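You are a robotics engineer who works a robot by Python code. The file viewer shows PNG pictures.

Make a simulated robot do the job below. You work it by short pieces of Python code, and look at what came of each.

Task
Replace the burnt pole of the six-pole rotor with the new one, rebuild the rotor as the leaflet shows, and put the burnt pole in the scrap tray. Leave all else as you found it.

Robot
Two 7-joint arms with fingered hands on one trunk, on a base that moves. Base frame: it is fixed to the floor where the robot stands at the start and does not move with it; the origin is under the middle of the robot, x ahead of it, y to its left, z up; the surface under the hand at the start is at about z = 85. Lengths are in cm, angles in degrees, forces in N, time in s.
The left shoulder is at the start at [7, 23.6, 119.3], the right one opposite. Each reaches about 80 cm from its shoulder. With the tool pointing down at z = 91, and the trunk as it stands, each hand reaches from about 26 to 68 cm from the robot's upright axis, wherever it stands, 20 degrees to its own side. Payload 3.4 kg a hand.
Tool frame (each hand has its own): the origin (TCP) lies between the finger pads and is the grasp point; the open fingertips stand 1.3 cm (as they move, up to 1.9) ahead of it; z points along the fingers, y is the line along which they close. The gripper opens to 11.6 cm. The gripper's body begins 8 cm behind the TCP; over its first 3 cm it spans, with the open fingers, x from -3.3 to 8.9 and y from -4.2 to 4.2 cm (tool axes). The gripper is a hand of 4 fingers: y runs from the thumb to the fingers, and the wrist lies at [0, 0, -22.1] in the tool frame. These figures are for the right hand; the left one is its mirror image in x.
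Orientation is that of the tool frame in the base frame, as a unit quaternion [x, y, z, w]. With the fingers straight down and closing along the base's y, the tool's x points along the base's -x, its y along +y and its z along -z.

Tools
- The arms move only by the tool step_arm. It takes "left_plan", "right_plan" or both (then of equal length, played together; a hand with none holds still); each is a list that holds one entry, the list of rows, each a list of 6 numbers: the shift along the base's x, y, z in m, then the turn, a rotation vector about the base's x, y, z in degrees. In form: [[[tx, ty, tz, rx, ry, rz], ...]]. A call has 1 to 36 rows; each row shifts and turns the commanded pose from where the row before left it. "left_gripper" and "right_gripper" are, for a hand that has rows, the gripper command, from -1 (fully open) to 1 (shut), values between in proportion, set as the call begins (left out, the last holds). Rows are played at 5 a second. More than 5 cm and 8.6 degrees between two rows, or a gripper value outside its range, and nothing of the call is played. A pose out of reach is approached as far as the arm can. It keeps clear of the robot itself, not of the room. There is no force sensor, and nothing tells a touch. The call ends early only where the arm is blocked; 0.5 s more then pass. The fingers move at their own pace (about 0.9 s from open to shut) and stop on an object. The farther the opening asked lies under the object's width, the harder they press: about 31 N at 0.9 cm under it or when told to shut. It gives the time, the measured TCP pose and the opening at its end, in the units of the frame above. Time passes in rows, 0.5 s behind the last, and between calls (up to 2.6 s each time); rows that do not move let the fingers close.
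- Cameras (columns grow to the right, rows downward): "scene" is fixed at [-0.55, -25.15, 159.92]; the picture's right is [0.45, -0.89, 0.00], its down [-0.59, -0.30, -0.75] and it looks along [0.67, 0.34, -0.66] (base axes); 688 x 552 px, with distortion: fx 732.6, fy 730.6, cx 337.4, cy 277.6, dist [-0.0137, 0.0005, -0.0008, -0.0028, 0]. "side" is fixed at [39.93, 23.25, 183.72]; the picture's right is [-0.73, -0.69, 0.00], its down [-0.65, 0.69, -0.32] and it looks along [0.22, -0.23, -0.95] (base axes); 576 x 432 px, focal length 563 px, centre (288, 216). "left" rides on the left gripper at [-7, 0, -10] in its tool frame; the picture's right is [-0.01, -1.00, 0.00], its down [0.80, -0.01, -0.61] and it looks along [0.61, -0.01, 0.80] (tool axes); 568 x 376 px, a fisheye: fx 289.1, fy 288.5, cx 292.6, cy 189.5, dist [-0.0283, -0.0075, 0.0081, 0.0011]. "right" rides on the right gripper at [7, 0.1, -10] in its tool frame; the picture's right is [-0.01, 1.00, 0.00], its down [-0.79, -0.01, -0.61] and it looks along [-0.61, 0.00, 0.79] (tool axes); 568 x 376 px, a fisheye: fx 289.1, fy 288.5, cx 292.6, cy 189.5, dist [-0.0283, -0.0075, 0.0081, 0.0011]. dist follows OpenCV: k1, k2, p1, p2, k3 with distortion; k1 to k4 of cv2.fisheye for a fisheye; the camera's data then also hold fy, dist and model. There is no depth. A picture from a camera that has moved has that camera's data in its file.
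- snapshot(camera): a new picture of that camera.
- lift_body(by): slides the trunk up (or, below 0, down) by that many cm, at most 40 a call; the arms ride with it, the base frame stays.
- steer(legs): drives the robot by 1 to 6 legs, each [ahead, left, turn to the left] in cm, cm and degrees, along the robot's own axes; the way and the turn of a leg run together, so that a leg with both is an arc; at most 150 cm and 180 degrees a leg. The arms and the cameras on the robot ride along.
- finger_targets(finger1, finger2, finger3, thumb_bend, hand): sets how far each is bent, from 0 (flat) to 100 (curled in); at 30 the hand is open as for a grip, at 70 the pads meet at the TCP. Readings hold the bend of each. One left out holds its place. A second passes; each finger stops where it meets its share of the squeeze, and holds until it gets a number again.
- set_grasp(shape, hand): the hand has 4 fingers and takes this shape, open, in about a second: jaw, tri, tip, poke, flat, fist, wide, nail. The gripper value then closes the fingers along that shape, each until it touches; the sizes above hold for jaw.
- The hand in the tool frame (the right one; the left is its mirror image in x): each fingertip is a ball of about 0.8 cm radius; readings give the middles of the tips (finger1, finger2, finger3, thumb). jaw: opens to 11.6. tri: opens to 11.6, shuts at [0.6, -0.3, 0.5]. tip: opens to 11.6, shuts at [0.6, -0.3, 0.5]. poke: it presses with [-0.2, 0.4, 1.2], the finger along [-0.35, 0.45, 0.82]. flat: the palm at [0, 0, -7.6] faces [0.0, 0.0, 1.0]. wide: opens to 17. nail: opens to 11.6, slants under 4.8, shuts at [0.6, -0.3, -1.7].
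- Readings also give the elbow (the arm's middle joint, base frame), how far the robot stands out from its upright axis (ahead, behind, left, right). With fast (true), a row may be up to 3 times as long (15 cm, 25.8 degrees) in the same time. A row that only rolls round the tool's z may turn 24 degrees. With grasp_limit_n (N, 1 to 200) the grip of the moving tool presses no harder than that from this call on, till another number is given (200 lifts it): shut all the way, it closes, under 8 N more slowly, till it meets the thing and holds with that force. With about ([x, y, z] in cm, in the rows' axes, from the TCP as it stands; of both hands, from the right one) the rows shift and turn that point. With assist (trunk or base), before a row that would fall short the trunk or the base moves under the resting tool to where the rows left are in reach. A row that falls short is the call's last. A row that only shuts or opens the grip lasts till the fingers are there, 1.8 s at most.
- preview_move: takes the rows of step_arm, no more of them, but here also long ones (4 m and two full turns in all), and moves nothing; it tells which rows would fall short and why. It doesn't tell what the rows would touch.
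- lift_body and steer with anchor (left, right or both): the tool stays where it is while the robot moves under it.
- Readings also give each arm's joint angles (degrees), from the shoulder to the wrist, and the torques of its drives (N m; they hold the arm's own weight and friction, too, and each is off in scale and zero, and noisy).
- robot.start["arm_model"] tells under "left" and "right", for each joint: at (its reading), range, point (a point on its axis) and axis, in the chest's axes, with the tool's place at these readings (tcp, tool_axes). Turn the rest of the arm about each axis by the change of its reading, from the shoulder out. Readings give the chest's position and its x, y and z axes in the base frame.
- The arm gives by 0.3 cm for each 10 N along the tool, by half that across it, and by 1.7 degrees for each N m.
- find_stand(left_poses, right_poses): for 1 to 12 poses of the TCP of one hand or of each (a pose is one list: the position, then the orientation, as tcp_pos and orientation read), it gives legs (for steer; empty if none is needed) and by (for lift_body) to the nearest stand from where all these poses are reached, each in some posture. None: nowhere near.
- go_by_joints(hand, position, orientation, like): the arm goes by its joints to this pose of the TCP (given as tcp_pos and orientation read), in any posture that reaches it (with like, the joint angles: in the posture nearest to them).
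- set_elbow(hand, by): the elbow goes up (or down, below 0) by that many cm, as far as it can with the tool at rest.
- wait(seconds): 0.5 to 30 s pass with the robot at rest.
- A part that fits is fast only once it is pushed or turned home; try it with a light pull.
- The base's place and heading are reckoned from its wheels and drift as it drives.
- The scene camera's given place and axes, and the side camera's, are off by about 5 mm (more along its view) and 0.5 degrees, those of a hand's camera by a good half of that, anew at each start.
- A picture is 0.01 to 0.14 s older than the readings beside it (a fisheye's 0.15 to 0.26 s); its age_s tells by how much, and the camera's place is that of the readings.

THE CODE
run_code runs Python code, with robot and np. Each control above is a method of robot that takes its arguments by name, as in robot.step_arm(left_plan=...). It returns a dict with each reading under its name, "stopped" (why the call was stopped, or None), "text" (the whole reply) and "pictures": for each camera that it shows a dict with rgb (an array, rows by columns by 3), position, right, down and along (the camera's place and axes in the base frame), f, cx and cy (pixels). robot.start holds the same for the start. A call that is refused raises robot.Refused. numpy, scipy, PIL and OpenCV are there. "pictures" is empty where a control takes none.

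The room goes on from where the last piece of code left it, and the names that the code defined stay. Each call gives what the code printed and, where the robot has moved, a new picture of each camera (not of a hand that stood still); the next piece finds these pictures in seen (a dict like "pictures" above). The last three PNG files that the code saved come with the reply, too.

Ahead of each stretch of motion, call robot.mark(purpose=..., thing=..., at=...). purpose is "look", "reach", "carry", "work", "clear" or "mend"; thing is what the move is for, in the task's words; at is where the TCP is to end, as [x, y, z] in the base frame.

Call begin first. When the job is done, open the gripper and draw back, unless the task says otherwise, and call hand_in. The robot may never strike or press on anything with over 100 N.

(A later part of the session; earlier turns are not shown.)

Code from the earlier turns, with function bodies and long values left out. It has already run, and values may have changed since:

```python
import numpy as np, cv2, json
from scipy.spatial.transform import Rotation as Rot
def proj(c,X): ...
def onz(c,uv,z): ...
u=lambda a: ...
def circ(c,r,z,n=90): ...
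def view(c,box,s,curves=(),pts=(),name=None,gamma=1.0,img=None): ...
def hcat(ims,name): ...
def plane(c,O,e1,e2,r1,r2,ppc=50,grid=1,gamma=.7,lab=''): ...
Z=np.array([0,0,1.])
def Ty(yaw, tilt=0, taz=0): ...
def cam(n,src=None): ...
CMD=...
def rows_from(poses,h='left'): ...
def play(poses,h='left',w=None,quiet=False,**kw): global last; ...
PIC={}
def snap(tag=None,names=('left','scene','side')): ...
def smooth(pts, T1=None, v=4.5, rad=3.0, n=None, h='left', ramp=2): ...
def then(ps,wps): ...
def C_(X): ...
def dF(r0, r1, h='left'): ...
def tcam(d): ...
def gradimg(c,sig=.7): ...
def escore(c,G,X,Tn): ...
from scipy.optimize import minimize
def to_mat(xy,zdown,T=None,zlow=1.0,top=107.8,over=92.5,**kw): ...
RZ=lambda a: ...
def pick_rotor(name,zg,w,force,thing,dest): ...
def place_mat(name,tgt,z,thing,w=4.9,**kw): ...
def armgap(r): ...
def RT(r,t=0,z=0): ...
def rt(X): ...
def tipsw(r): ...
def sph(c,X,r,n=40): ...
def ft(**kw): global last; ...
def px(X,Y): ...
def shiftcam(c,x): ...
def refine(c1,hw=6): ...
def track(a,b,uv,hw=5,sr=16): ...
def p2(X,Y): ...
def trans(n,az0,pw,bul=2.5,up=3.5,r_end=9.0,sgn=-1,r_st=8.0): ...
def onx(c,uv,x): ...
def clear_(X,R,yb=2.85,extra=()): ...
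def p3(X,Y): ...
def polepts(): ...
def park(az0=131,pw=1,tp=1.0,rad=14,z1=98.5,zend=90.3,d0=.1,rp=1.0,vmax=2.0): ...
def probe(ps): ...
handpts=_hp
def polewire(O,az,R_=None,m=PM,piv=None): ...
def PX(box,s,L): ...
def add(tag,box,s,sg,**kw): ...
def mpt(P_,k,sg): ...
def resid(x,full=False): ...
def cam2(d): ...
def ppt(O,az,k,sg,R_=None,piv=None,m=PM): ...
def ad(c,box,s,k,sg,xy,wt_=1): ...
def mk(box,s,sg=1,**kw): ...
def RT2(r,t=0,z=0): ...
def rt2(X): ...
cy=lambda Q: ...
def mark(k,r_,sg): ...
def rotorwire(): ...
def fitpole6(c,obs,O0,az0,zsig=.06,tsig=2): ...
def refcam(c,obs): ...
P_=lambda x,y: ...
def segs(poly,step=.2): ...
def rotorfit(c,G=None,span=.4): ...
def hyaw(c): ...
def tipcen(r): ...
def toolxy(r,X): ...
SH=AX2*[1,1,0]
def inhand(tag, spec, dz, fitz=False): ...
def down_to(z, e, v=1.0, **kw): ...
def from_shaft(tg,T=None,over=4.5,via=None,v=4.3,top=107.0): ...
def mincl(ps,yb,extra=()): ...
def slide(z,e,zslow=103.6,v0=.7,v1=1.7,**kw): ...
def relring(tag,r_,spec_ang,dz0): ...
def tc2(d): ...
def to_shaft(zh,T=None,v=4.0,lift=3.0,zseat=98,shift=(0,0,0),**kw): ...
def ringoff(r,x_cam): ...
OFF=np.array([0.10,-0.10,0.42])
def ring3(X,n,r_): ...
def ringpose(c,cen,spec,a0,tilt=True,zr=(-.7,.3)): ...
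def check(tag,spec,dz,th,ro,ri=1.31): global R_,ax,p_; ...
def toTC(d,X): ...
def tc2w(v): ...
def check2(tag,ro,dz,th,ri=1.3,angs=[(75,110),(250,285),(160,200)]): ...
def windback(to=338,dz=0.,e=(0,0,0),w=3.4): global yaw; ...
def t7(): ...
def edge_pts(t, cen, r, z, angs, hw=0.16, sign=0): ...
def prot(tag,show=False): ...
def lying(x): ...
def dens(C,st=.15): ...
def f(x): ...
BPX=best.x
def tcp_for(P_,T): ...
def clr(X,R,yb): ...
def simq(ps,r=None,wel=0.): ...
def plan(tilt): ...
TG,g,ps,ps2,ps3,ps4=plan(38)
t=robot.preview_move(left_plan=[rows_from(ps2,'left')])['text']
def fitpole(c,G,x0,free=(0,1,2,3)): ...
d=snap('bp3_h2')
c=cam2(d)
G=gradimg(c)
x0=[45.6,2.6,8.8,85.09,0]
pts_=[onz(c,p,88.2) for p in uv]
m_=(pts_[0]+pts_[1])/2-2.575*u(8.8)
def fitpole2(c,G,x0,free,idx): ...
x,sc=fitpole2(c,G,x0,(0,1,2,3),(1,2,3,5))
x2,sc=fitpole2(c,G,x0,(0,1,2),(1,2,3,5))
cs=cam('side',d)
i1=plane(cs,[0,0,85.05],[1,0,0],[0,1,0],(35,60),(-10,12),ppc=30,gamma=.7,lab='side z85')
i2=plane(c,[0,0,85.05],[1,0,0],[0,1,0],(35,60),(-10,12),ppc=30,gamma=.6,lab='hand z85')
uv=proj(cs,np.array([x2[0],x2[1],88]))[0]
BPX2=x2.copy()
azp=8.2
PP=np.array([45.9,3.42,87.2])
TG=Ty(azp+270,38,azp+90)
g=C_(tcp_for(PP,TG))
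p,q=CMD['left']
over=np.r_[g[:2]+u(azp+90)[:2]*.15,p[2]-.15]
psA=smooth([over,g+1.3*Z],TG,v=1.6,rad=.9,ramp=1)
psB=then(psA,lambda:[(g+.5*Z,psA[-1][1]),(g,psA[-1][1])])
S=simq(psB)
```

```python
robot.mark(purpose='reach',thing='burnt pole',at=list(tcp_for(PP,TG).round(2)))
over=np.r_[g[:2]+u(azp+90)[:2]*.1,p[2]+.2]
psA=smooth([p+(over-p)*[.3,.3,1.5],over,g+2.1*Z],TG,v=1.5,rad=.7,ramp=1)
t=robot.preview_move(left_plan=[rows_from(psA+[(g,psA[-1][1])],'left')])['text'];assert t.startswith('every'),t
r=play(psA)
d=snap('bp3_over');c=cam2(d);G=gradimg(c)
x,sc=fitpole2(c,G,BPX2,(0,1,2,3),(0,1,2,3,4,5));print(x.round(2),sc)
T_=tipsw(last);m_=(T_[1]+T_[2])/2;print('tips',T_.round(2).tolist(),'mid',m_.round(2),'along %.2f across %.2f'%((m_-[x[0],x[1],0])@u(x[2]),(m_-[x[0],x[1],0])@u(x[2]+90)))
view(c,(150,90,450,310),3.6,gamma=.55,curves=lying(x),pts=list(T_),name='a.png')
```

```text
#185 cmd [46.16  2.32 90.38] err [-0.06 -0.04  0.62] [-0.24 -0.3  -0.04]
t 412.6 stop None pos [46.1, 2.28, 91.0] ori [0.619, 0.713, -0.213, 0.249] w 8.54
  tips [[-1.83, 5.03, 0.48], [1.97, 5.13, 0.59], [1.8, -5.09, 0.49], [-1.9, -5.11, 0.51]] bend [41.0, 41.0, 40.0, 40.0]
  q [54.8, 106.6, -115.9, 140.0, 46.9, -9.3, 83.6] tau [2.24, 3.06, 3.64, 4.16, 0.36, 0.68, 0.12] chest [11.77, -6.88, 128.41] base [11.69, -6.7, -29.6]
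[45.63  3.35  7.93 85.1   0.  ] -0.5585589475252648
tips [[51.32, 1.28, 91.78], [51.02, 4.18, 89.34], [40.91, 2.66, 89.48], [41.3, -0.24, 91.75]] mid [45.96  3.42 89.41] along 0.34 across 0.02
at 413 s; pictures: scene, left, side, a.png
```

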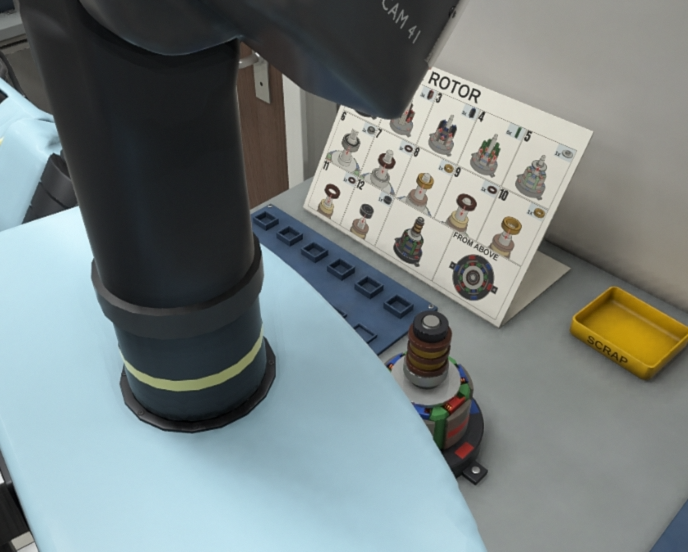

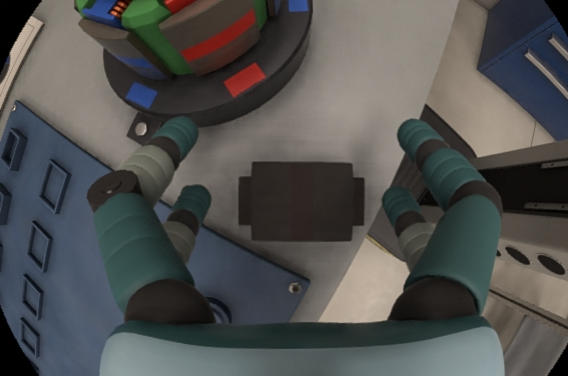

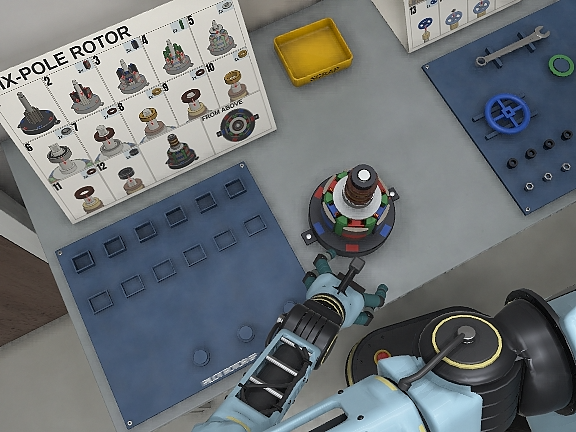

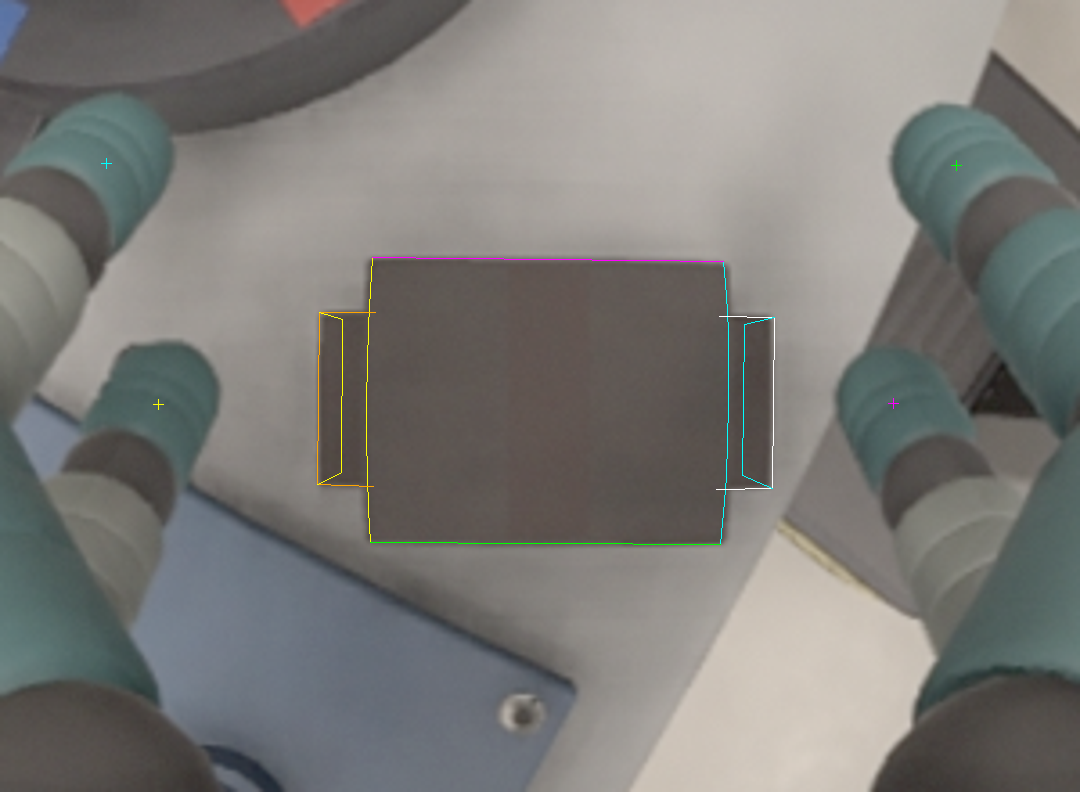

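```python
p,q=CMD['left'];e=-.25*u(azp)
r0=last;r=play([(p+e-2.27*t*Z,q) for t in (.25,.6,.88,1.)]);print('dF',dF(r0,r))
d=snap('bp3_pre');c=cam2(d);G=gradimg(c)
x,sc=fitpole2(c,G,x,(0,1,2,3),(0,1,2,3,4,5));print(x.round(2),sc)
T_=tipsw(last);m_=(T_[1]+T_[2])/2;al,ac=(m_-[x[0],x[1],0])@u(x[2]),(m_-[x[0],x[1],0])@u(x[2]+90);print('mid',m_.round(2),'along %.2f across %.2f height %.2f'%(al,ac,m_[2]-x[3]))
if abs(al)<.5 and abs(ac)<.35 and 1.6<m_[2]-x[3]<2.3:
    rpre=last;r=ft(finger2=70,finger3=70)
    d=snap('bp3_grip');c=cam2(d);G=gradimg(c)
    x,sc=fitpole2(c,G,x,(0,1,2,3,4),(0,1,2,3,4,5));print(x.round(2),sc);T_=tipsw(last);print(T_.round(2))
view(c,(150,90,450,310),3.6,gamma=.55,curves=lying(x),pts=list(T_),name='a.png')
```

```text
#186 cmd [45.91  2.28 88.11] err [-0.01 -0.09  0.43] [-0.03 -0.28 -0.04]
t 413.9 stop None pos [45.9, 2.19, 88.54] ori [0.62, 0.714, -0.212, 0.248] w 8.54
  tips [[-1.83, 5.03, 0.48], [1.97, 5.13, 0.59], [1.8, -5.09, 0.49], [-1.9, -5.11, 0.51]] bend [41.0, 41.0, 40.0, 40.0]
  q [66.3, 103.0, -129.6, 135.9, 36.0, -8.8, 92.3] tau [2.7, 1.94, 3.28, 4.55, 0.31, 0.63, 0.15] chest [11.75, -6.88, 128.41] base [11.69, -6.7, -29.6]
dF [ 0.4 -4.1 -5.1]
[45.7   3.38  8.15 85.21  0.  ] -0.5608375592159368
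mid [45.76  3.33 86.95] along 0.05 across -0.06 height 1.74
t 414.9 stop None pos [45.89, 2.26, 88.62] ori [0.619, 0.714, -0.212, 0.248] w 8.67
  tips [[-1.83, 5.03, 0.48], [1.89, 4.01, 0.74], [1.88, -4.1, 0.69], [-1.9, -5.11, 0.51]] bend [41.0, 47.0, 47.0, 40.0]
  q [66.0, 103.1, -129.3, 136.1, 36.2, -9.0, 92.1] tau [2.28, 2.23, 2.37, 4.59, 0.32, 0.66, 0.09] chest [11.82, -6.81, 128.36] base [11.69, -6.7, -29.6]
[45.64  3.47  8.03 85.21 -0.72] -0.5177065079021077
[[51.11  1.26 89.39]
 [49.72  3.86 86.89]
 [41.69  2.72 86.9 ]
 [41.09 -0.26 89.37]]
at 415 s; pictures: scene, left, side, a.png
```

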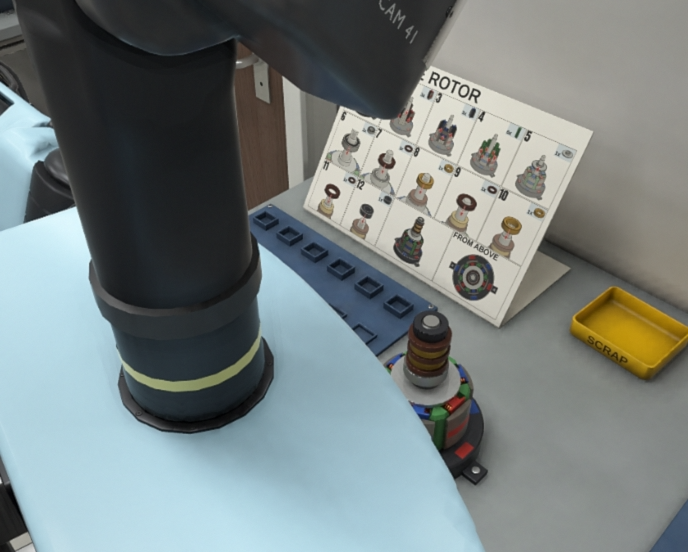

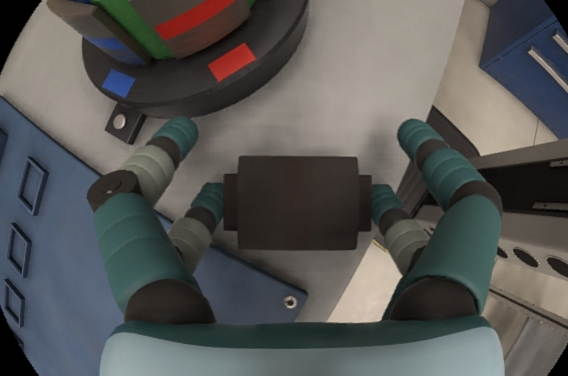

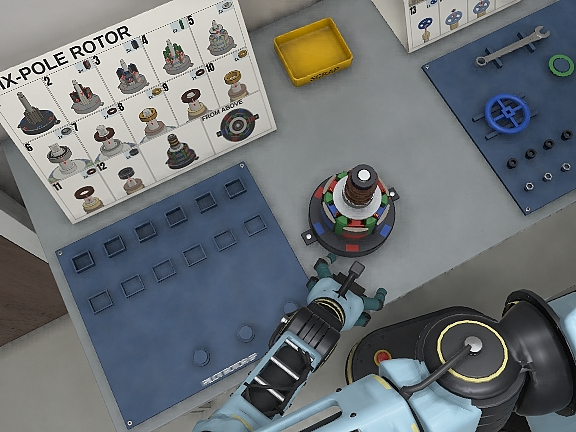

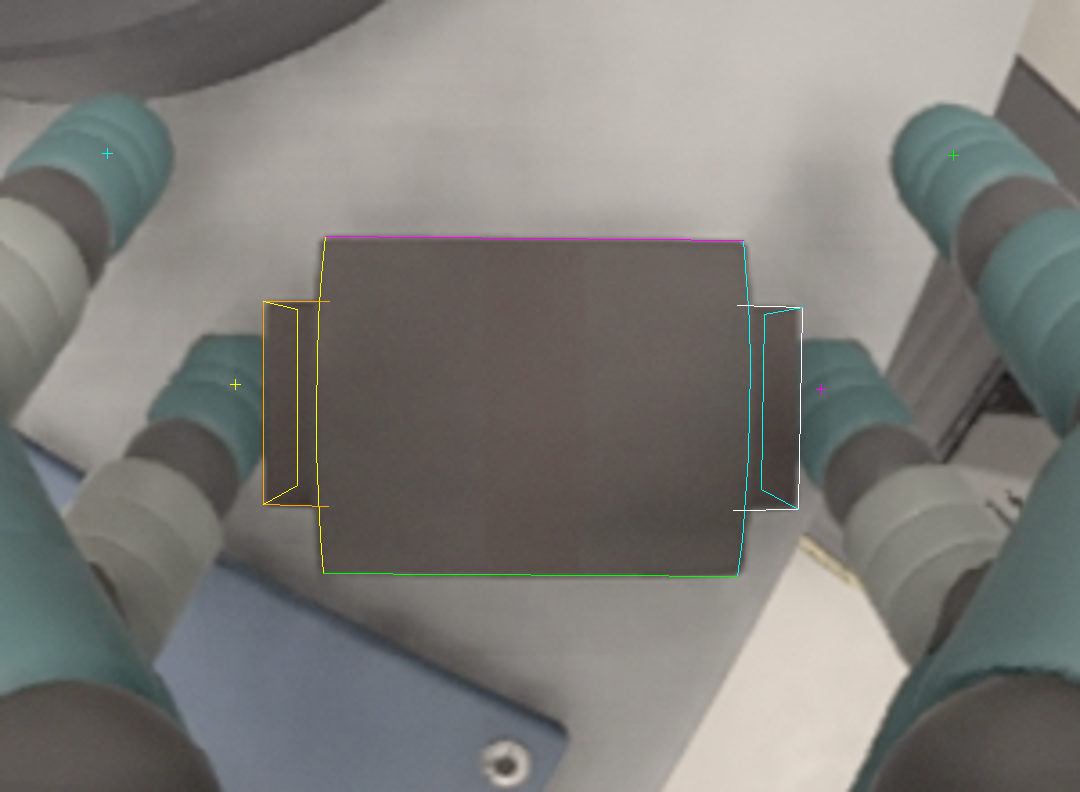

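```python
pin=np.array([1.89,0,.72]);TT=Ty(338.5,41,158.5)
PT=np.array([82.1,-28.1,87.15]);OFF[:]=[-0.03,-0.06,0.45]
a=C_(tcp_for(PT,TT));g=CMD['left'][0]
psC=smooth([g+[.3,.2,2.2],np.array([55.,5.6,94.2]),np.array([68,3.5,96.5]),a+[-2.5,3,7.],a+3.6*Z],TT,v=3.8,rad=[1.5,4,8,3],ramp=3)
psD=then(psC,lambda:smooth([a],None,v=1.2,ramp=1))
S=simq(psD)
for (X,Q),s in zip(psD,S):print((X+OFF).round(1),s[0].round(0),'el',s[1].round(0),'gap %.1f'%s[3],list(clr(X,Q.as_matrix(),5.1).values()))
t=robot.preview_move(left_plan=[rows_from(psD,'left')])['text'];print(t)
```

```text
[46.   2.3 89.5] [  63.  104. -125.  137.   40.  -10.   90.] el [ 39.  36. 129.] gap 26.2 [6.5, 4.6, 3.1, 1.5, 86.6]
[47.   2.7 91. ] [  57.  107. -117.  139.   47.  -10.   86.] el [ 38.  36. 130.] gap 26.5 [6.7, 4.8, 3.3, 2.8, 88.1]
[49.4  3.6 92.2] [  49.  108. -105.  138.   59.   -8.   80.] el [ 38.  36. 132.] gap 26.7 [7.1, 5.6, 4.2, 4.3, 89.3]
[52.7  4.7 93.6] [ 36. 110. -89. 136.  78.  -6.  69.] el [ 39.  36. 134.] gap 27.2 [7.4, 5.8, 4.3, 5.6, 90.7]
[56.3  5.1 94.8] [ 32. 110. -81. 133.  93.  -7.  61.] el [ 40.  35. 134.] gap 27.2 [6.5, 4.6, 3.1, 5.6, 91.8]
[59.9  4.7 95.5] [ 32. 108. -76. 129.  90. -10.  70.] el [ 40.  35. 134.] gap 26.5 [6.0, 4.1, 2.6, 5.6, 92.6]
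[63.6  3.9 96.1] [ 33. 104. -71. 125.  85. -14.  80.] el [ 42.  35. 132.] gap 25.7 [5.7, 4.2, 3.6, 6.0, 93.2]
[66.8  2.1 96.6] [ 35.  98. -68. 121.  76. -20.  92.] el [ 43.  34. 130.] gap 24.1 [5.0, 4.7, 3.8, 6.5, 93.6]
[69.4 -0.7 96.7] [ 37.  90. -65. 118.  66. -27. 105.] el [ 45.  33. 127.] gap 21.7 [5.0, 3.7, 3.2, 6.9, 93.8]
[71.2 -4.  96.7] [ 39.  82. -63. 115.  57. -34. 115.] el [ 47.  31. 124.] gap 18.8 [4.8, 3.4, 3.2, 7.4, 93.7]
[72.7 -7.4 96.6] [ 41.  73. -62. 111.  50. -41. 122.] el [ 49.  29. 121.] gap 16.1 [6.4, 4.8, 4.2, 8.3, 93.6]
[ 74.2 -10.9  96.4] [ 43.  64. -62. 106.  44. -47. 127.] el [ 50.  25. 119.] gap 14.1 [6.7, 7.6, 6.7, 9.8, 93.5]
[ 75.7 -14.4  96.3] [ 46.  55. -62. 100.  40. -52. 131.] el [ 52.  22. 117.] gap 13.2 [6.0, 8.7, 8.1, 12.1, 93.4]
[ 77.2 -17.8  96.2] [ 49.  46. -62.  93.  36. -56. 134.] el [ 53.  18. 116.] gap 12.6 [6.4, 10.1, 9.9, 13.3, 93.3]
[ 78.7 -21.3  96.1] [ 52.  37. -62.  83.  32. -58. 137.] el [ 53.  13. 115.] gap 11.9 [8.0, 12.5, 12.0, 15.0, 93.1]
[ 80.3 -24.7  95.7] [ 55.  28. -63.  72.  29. -58. 138.] el [ 53.   9. 115.] gap 11.0 [10.4, 14.6, 14.3, 16.9, 92.7]
[ 81.6 -26.8  94.4] [ 57.  20. -64.  60.  27. -56. 140.] el [ 53.   5. 115.] gap 10.0 [12.2, 15.3, 15.3, 17.7, 91.4]
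[ 82.5 -27.9  93.2] [ 59.  14. -64.  50.  26. -52. 140.] el [ 52.   2. 115.] gap 9.4 [13.3, 15.6, 15.4, 18.0, 90.2]
[ 83.  -28.4  92.5] [ 60.  11. -64.  44.  25. -50. 140.] el [ 52.   1. 116.] gap 9.2 [13.9, 15.8, 15.5, 18.2, 89.6]
[ 83.  -28.4  91.9] [ 59.  10. -64.  42.  25. -49. 140.] el [ 52.   1. 116.] gap 8.9 [13.8, 15.5, 15.1, 17.8, 89.0]
[ 83.  -28.4  90.7] [ 59.   9. -64.  39.  25. -47. 140.] el [ 51.  -0. 115.] gap 8.3 [13.6, 14.8, 14.4, 17.2, 87.8]
[ 83.  -28.4  89.5] [ 59.   7. -65.  34.  25. -44. 139.] el [ 51.  -1. 115.] gap 7.7 [13.4, 14.1, 13.6, 16.7, 86.6]
[ 83.  -28.4  88.9] [ 59.   6. -65.  32.  25. -43. 139.] el [ 50.  -1. 115.] gap 7.5 [13.4, 13.8, 13.3, 16.4, 86.0]
every row is in reach
left fingertips at the last pose, as now bent (base frame): [[86.5, -24.4, 89.8], [83.6, -24.3, 87.2], [80.6, -32.0, 87.1], [82.8, -33.9, 89.8]]
at 415 s; pictures: scene, side
```

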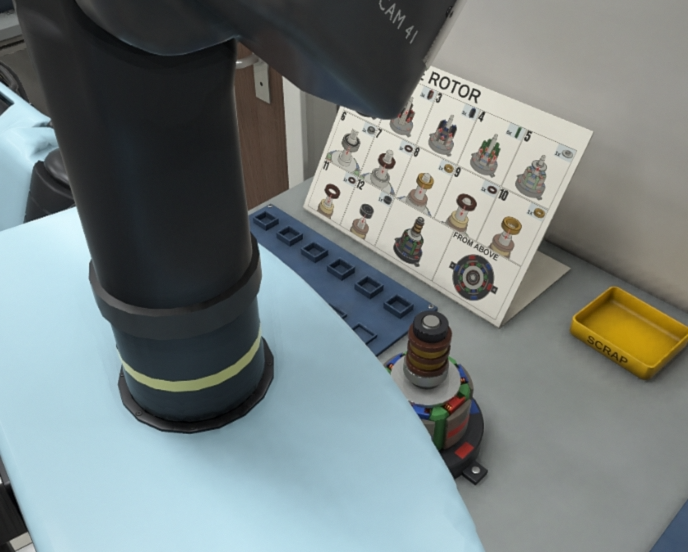

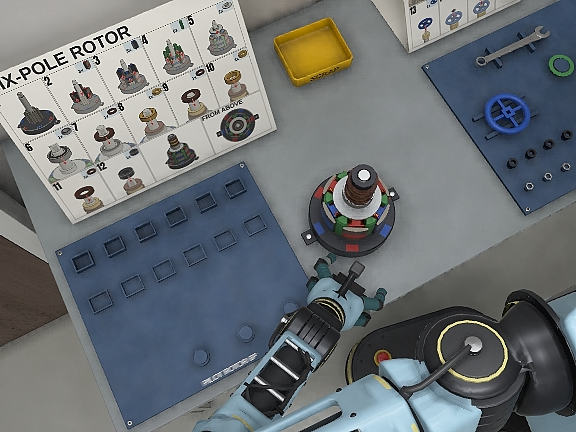

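```python
d=PIC['bp3_0'];cs=cam('side',d);cc_=cam('scene',d)
def tri(p1,p2):
    A=[];b=[]
    for c,p in((cs,p1),(cc_,p2)):
        o=np.array(c['position']);v=onz(c,np.array(p,float),85.)-o;v/=np.linalg.norm(v);M=np.eye(3)-np.outer(v,v);A.append(M);b.append(M@o)
    return np.linalg.lstsq(np.vstack(A),np.concatenate(b),rcond=None)[0]
Lb=tri((276.5,129.5),(500,326));Lb2=onz(cs,np.array([75.,223]),85.1);print('leaflet foot corners',Lb.round(1),Lb2.round(1))
# top right corner only in the scene picture: it lies in the upright plane through the right edge
e1=(Lb2-Lb)*[1,1,0];e1/=np.linalg.norm(e1);o=np.array(cc_['position']);v=onz(cc_,np.array([593.,131]),85.)-o;tt=((Lb-o)@e1)/(v@e1);Lt=o+tt*v;print('top corner',Lt.round(1))
e2=(Lt-Lb)/np.linalg.norm(Lt-Lb);nL=np.cross(e1,e2)
def leaf(X,R):
    H=handpts(5.1);W=X+OFF+H[:,:3]@R.T;dlt=W-Lb;s1=np.clip(dlt@e1,0,np.linalg.norm(Lb2-Lb));s2=np.clip(dlt@e2,0,np.linalg.norm(Lt-Lb))
    return float((np.linalg.norm(dlt-np.outer(s1,e1)-np.outer(s2,e2),axis=1)-H[:,3]).min().round(1))
P0=smooth([g+[.3,.2,2.2],np.array([55.,5.2,93.8]),np.array([67,3.0,96.3]),a+[-4.0,3,7.],a+3.6*Z],None,v=3.8,rad=[1.5,4,8,3],ramp=3)
Xs=np.array([g]+[p_ for p_,_ in P0]);L=np.cumsum(np.linalg.norm(np.diff(Xs,axis=0),axis=1));L/=L[-1]
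psC=[]
for (X,_),t in zip(P0,L):
    sm=lambda x:np.clip(x,0,1)**2*(3-2*np.clip(x,0,1));k=sm((t-.08)/.85)
    az=azp+90+(158.5-azp-90)*k;tl=38+3*k-9*np.sin(np.pi*np.clip((t-.03)/.62,0,1))
    psC.append((X,Rot.from_matrix(Ty(az+180,tl,az))))
psD=then(psC,lambda:smooth([a],None,v=1.2,ramp=1));S=simq(psD)
for (X,Q),s in zip(psD,S):print((X+OFF).round(1),s[0].round(0),'gap %.1f'%s[3],list(clr(X,Q.as_matrix(),5.1).values()),'leaflet',leaf(X,Q.as_matrix()))
rows=np.array(rows_from(psD,'left'));print(np.linalg.norm(rows[:,3:],axis=1).max(),np.linalg.norm(rows[:,:3],axis=1).max())
t=robot.preview_move(left_plan=[rows.tolist()])['text'];print(t)
```

```text
leaflet foot corners [ 76.7 -11.6  85.2] [89.9 27.8 85.1]
top corner [ 90.8 -16.4 111.1]
[46.   2.3 89.5] [  60.  104. -121.  137.   42.   -9.   88.] gap 26.1 [6.5, 4.5, 3.1, 1.5, 86.6] leaflet 27.1
[47.   2.7 91. ] [  49.  106. -108.  139.   55.  -10.   79.] gap 26.1 [6.5, 4.5, 3.1, 2.6, 88.1] leaflet 26.8
[49.4  3.4 92. ] [ 37. 107. -92. 138.  74. -12.  66.] gap 25.6 [6.4, 5.0, 3.5, 3.7, 89.2] leaflet 25.1
[52.8  4.4 93.3] [ 35. 108. -82. 135.  89. -17.  56.] gap 25.6 [5.8, 6.3, 4.9, 5.4, 90.5] leaflet 23.0
[56.3  4.7 94.4] [ 37. 107. -78. 131.  93. -23.  58.] gap 25.4 [6.1, 4.9, 3.4, 5.7, 91.6] leaflet 20.6
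[59.9  4.2 95.3] [ 38. 103. -73. 127.  91. -29.  65.] gap 24.9 [5.9, 4.0, 2.5, 5.8, 92.5] leaflet 17.9
[63.4  3.3 96. ] [ 40.  98. -70. 123.  88. -33.  73.] gap 24.3 [5.3, 3.7, 2.9, 6.0, 93.1] leaflet 15.2
[66.4  1.2 96.4] [ 41.  92. -67. 119.  81. -36.  85.] gap 22.9 [4.1, 3.8, 3.3, 6.1, 93.6] leaflet 12.5
[68.7 -1.7 96.6] [ 42.  85. -65. 117.  71. -40. 100.] gap 20.6 [4.0, 3.0, 2.5, 6.3, 93.7] leaflet 10.1
[70.4 -5.1 96.5] [ 43.  78. -65. 115.  59. -43. 115.] gap 17.6 [3.9, 2.8, 2.7, 6.8, 93.6] leaflet 8.1
[71.8 -8.5 96.4] [ 44.  70. -64. 112.  47. -47. 129.] gap 14.6 [5.4, 4.7, 4.1, 8.0, 93.5] leaflet 6.3
[ 73.3 -11.9  96.3] [ 45.  62. -64. 109.  36. -52. 139.] gap 12.0 [4.8, 6.4, 6.1, 9.9, 93.4] leaflet 4.5
[ 74.7 -15.3  96.2] [ 47.  52. -64. 102.  32. -59. 144.] gap 11.2 [4.3, 7.7, 7.3, 11.9, 93.3] leaflet 2.6
[ 76.2 -18.8  96.1] [ 50.  43. -64.  94.  28. -63. 147.] gap 10.8 [5.4, 9.6, 9.5, 13.0, 93.2] leaflet 2.3
[ 77.6 -22.2  96. ] [ 53.  34. -65.  84.  26. -64. 148.] gap 10.5 [7.7, 11.9, 11.4, 14.5, 93.1] leaflet 2.8
[ 79.4 -25.4  95.4] [ 56.  25. -65.  71.  25. -62. 147.] gap 10.1 [10.4, 14.5, 13.8, 16.3, 92.5] leaflet 3.5
[ 81.1 -27.1  94.1] [ 58.  19. -66.  59.  25. -57. 145.] gap 9.7 [12.1, 15.1, 15.1, 17.4, 91.2] leaflet 4.0
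[ 82.4 -28.   93.1] [ 59.  14. -66.  49.  26. -53. 142.] gap 9.4 [13.3, 15.5, 15.3, 17.9, 90.1] leaflet 4.6
[ 83.  -28.4  92.5] [ 60.  11. -66.  44.  27. -50. 141.] gap 9.3 [13.9, 15.8, 15.5, 18.2, 89.6] leaflet 5.1
[ 83.  -28.4  91.9] [ 60.  11. -66.  42.  26. -49. 141.] gap 9.0 [13.8, 15.5, 15.1, 17.8, 89.0] leaflet 5.2
[ 83.  -28.4  90.7] [ 60.   9. -66.  39.  26. -46. 140.] gap 8.4 [13.6, 14.8, 14.4, 17.2, 87.8] leaflet 5.4
[ 83.  -28.4  89.5] [ 59.   7. -66.  34.  26. -44. 140.] gap 7.9 [13.4, 14.1, 13.6, 16.7, 86.6] leaflet 5.7
[ 83.  -28.4  88.9] [ 59.   6. -66.  32.  26. -42. 140.] gap 7.6 [13.4, 13.8, 13.3, 16.4, 86.0] leaflet 5.9
7.148478442414104 0.03721876190947509
every row is in reach
left fingertips at the last pose, as now bent (base frame): [[86.5, -24.4, 89.8], [83.6, -24.3, 87.2], [80.6, -32.0, 87.1], [82.7, -33.9, 89.7]]
at 415 s; pictures: scene, side
```

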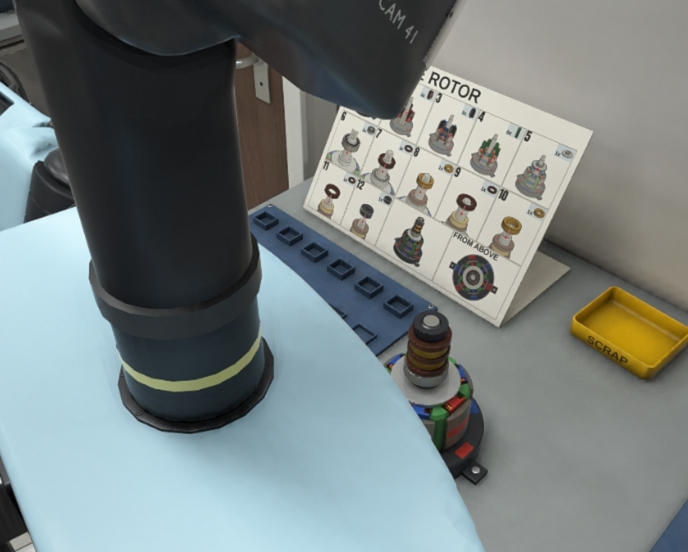

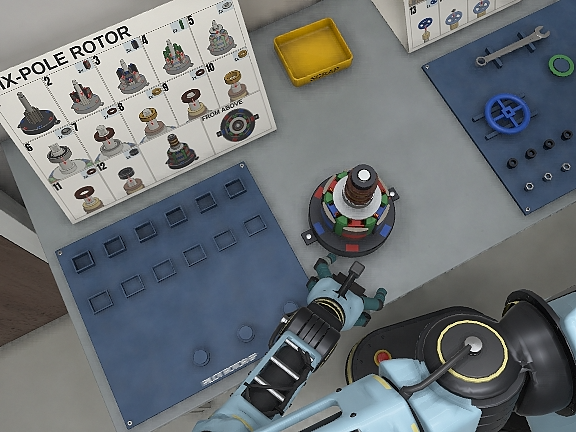

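```python
P0=smooth([g+[.3,.2,2.2],np.array([55.,5.3,93.8]),np.array([67.2,3.2,96.3]),a+[-5.2,2.5,7.3],a+3.6*Z],None,v=3.6,rad=[1.5,4,8,3],ramp=3)
Xs=np.array([g]+[p_ for p_,_ in P0]);L=np.cumsum(np.linalg.norm(np.diff(Xs,axis=0),axis=1));L/=L[-1]
psC=[]
for (X,_),t in zip(P0,L):
    k=sm((t-.08)/.85);az=azp+90+(158.5-azp-90)*k;tl=38+3*k-9*np.sin(np.pi*np.clip((t-.03)/.62,0,1))
    psC.append((X,Rot.from_matrix(Ty(az+180,tl,az))))
psD=then(psC,lambda:smooth([a],None,v=1.2,ramp=1))
cl=[min(list(clr(X,Q.as_matrix(),5.1).values())[:3]) for X,Q in psC];lf=[leaf(X,Q.as_matrix()) for X,Q in psC];print(min(cl),min(lf))
t=robot.preview_move(left_plan=[rows_from(psD,'left')])['text'];assert t.startswith('every') and min(cl)>2 and min(lf)>2.5,t
robot.mark(purpose='carry',thing='burnt pole',at=list(tcp_for(PT,TT).round(2)))
r=play(psC)
print(armgap(r))
d=snap('bp3_tray');c=cam2(d);G=gradimg(c);T_=tipsw(last);m_=(T_[1]+T_[2])/2;print(T_.round(2),m_.round(2))
x,sc=fitpole2(c,G,[m_[0],m_[1],68.5,m_[2]-1.68,0],(0,1,2,3,4),(0,1,2,3,4,5));print(x.round(2),sc)
TRAY=np.array([[80.3,-20.4,88],[90.2,-24.5,88],[85.4,-36.4,88],[75.7,-32.2,88],[80.3,-20.4,88]])
trc=np.vstack([np.linspace(p1,p2,10) for p1,p2 in zip(TRAY[:-1],TRAY[1:])])
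view(c,(130,60,470,330),3.2,gamma=.7,curves=lying(x)+[trc],pts=list(T_),name='a.png')
plane(c,[0,0,88],[1,0,0],[0,1,0],(72,93),(-39,-18),ppc=40,gamma=.7,lab='hand z88').save('b.png')
```

```text
2.5 2.9
#188 cmd [ 83.02 -28.39  92.08] err [ 0.09 -0.34  0.45] [ 0.31 -0.17 -0.15]
t 420.3 stop None pos [83.11, -28.73, 92.53] ori [0.177, 0.92, -0.063, 0.345] w 8.68
  tips [[-1.91, 5.14, 0.39], [1.94, 3.98, 0.84], [1.88, -4.1, 0.69], [-1.9, -5.11, 0.51]] bend [40.0, 47.0, 47.0, 40.0]
  q [60.7, 13.3, -68.7, 47.0, 27.4, -51.0, 143.1] tau [21.74, -0.3, 6.54, 4.63, -0.39, 0.91, 0.13] chest [12.14, -6.92, 128.25] base [11.69, -6.7, -29.6]
(np.float64(9.9), array([ 52.56,   1.39, 115.95]), array([ 69.6, -23.5, 109.2]))
[[ 86.58 -24.58  93.52]
 [ 83.74 -24.68  90.65]
 [ 80.7  -32.17  90.75]
 [ 82.87 -34.14  93.36]] [ 82.22 -28.43  90.7 ]
[ 82.56 -28.57  68.25  88.89  -5.22] -0.26863918391414043
at 420 s; pictures: scene, left, side, a.png, b.png
```

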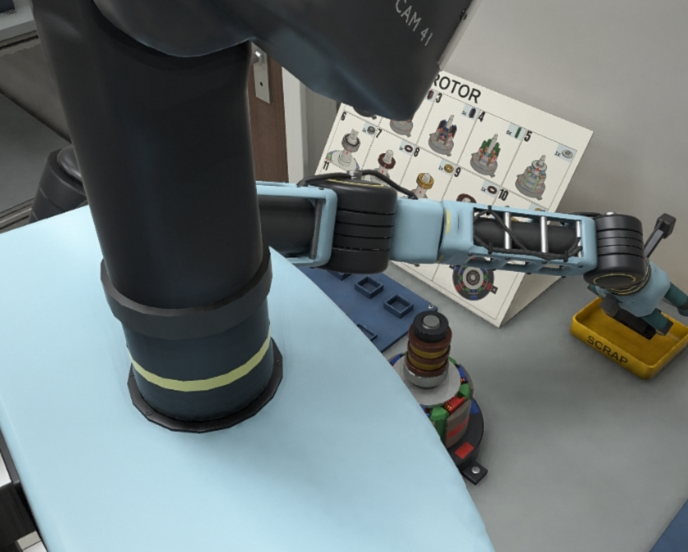

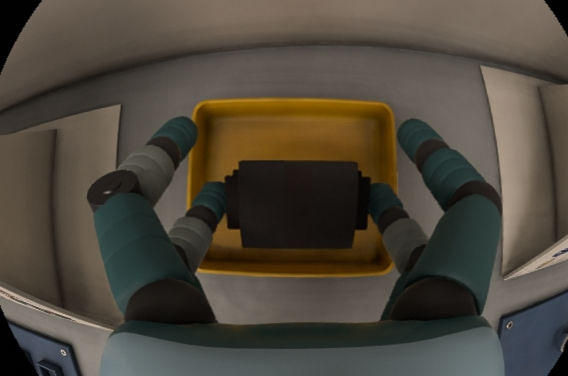

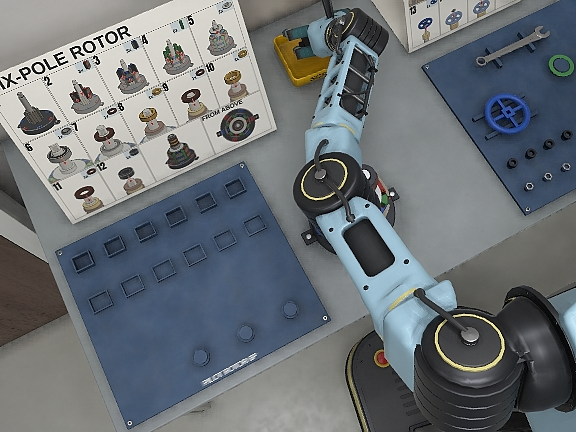

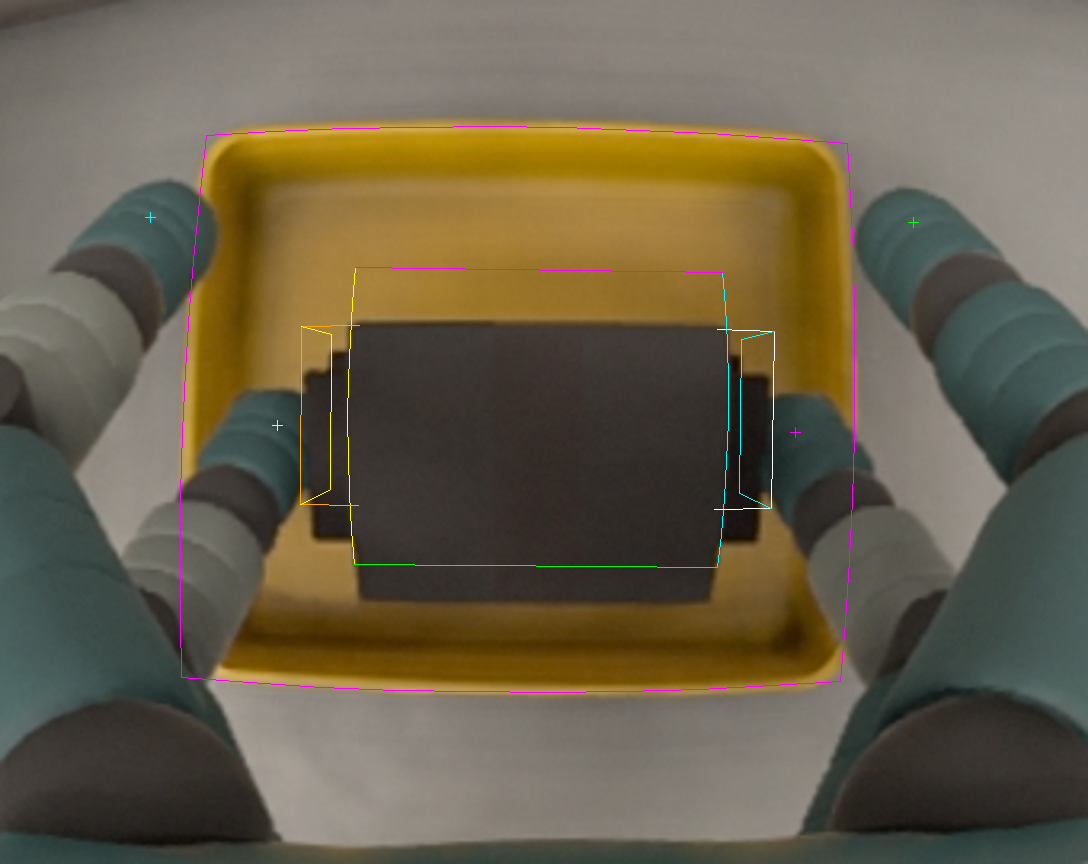

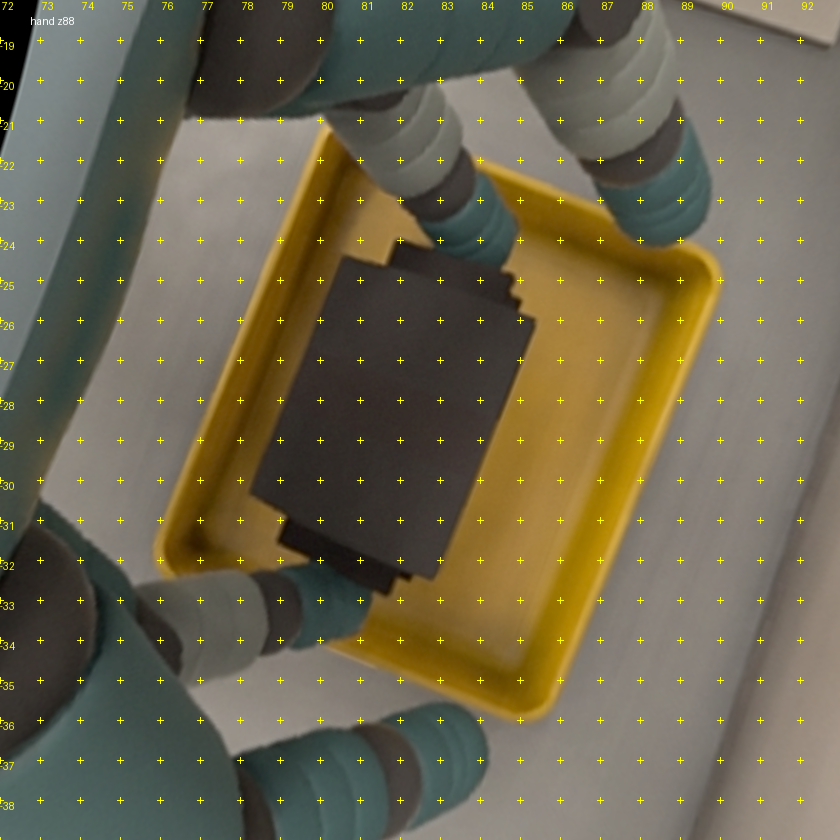

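```python
p,q=CMD['left'];e=.25*u(68.5)-.3*u(158.5)
ps=[(p+e*min(1,t*3)-3.45*t*Z,q) for t in (.12,.38,.66,.88,1.)]
t=robot.preview_move(left_plan=[rows_from(ps+[(ps[-1][0]-.5*Z,q)],'left')])['text'];assert t.startswith('every'),t
r0=last;r=play(ps);print('dF',dF(r0,r),armgap(r))
d=snap('bp3_down');c=cam2(d);G=gradimg(c);T_=tipsw(last);m_=(T_[1]+T_[2])/2;print(T_.round(2),m_.round(2))
best=None
for rl in (-15,-25,-35,-45):
    x0=[*(m_[:2]-1.68*np.sin(np.radians(-rl))*u(158.5)[:2]),68.5,m_[2]-1.68*np.cos(np.radians(rl)),rl]
    x,sc=fitpole2(c,G,x0,(0,1,2,3,4),(0,1,2,3,4,5));print(x.round(2),round(sc,3))
    if best is None or sc<best[1]:best=(x,sc)
view(c,(130,60,470,330),3.2,gamma=.7,curves=lying(best[0])+[trc],pts=list(T_),name='a.png')
hcat([view(cam('scene',d),(560,240,688,400),6),view(cam('side',d),(260,0,400,110),6)],'b.png')
```

```text
#189 cmd [ 83.39 -28.27  88.63] err [ 0.   -0.24  0.7 ] [ 0.36 -0.29  0.  ]
t 421.8 stop None pos [83.39, -28.51, 89.33] ori [0.176, 0.92, -0.062, 0.346] w 8.68
  tips [[-1.91, 5.14, 0.39], [1.94, 3.98, 0.84], [1.88, -4.1, 0.69], [-1.9, -5.11, 0.51]] bend [40.0, 47.0, 47.0, 40.0]
  q [59.7, 8.3, -68.3, 35.8, 26.8, -43.9, 141.2] tau [15.62, -1.08, 2.95, 2.97, 0.64, -0.03, 0.09] chest [11.95, -6.98, 128.32] base [11.69, -6.7, -29.6]
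dF [-2.3  0.1 -9.3] (np.float64(8.3), array([ 51.21,  -0.65, 115.56]), array([ 69.8, -23.3, 106. ]))
[[ 86.85 -24.36  90.33]
 [ 84.01 -24.46  87.45]
 [ 81.   -31.96  87.54]
 [ 83.16 -33.92  90.16]] [ 82.5  -28.21  87.5 ]
[ 83.12 -28.46  68.31  85.83 -18.59] -0.497
[ 83.11 -28.46  68.3   85.83 -18.56] -0.497
[ 83.46 -28.59  68.3   86.12 -31.21] -0.387
[ 83.45 -28.57  68.27  86.15 -30.55] -0.386
at 422 s; pictures: scene, left, side, a.png, b.png
```

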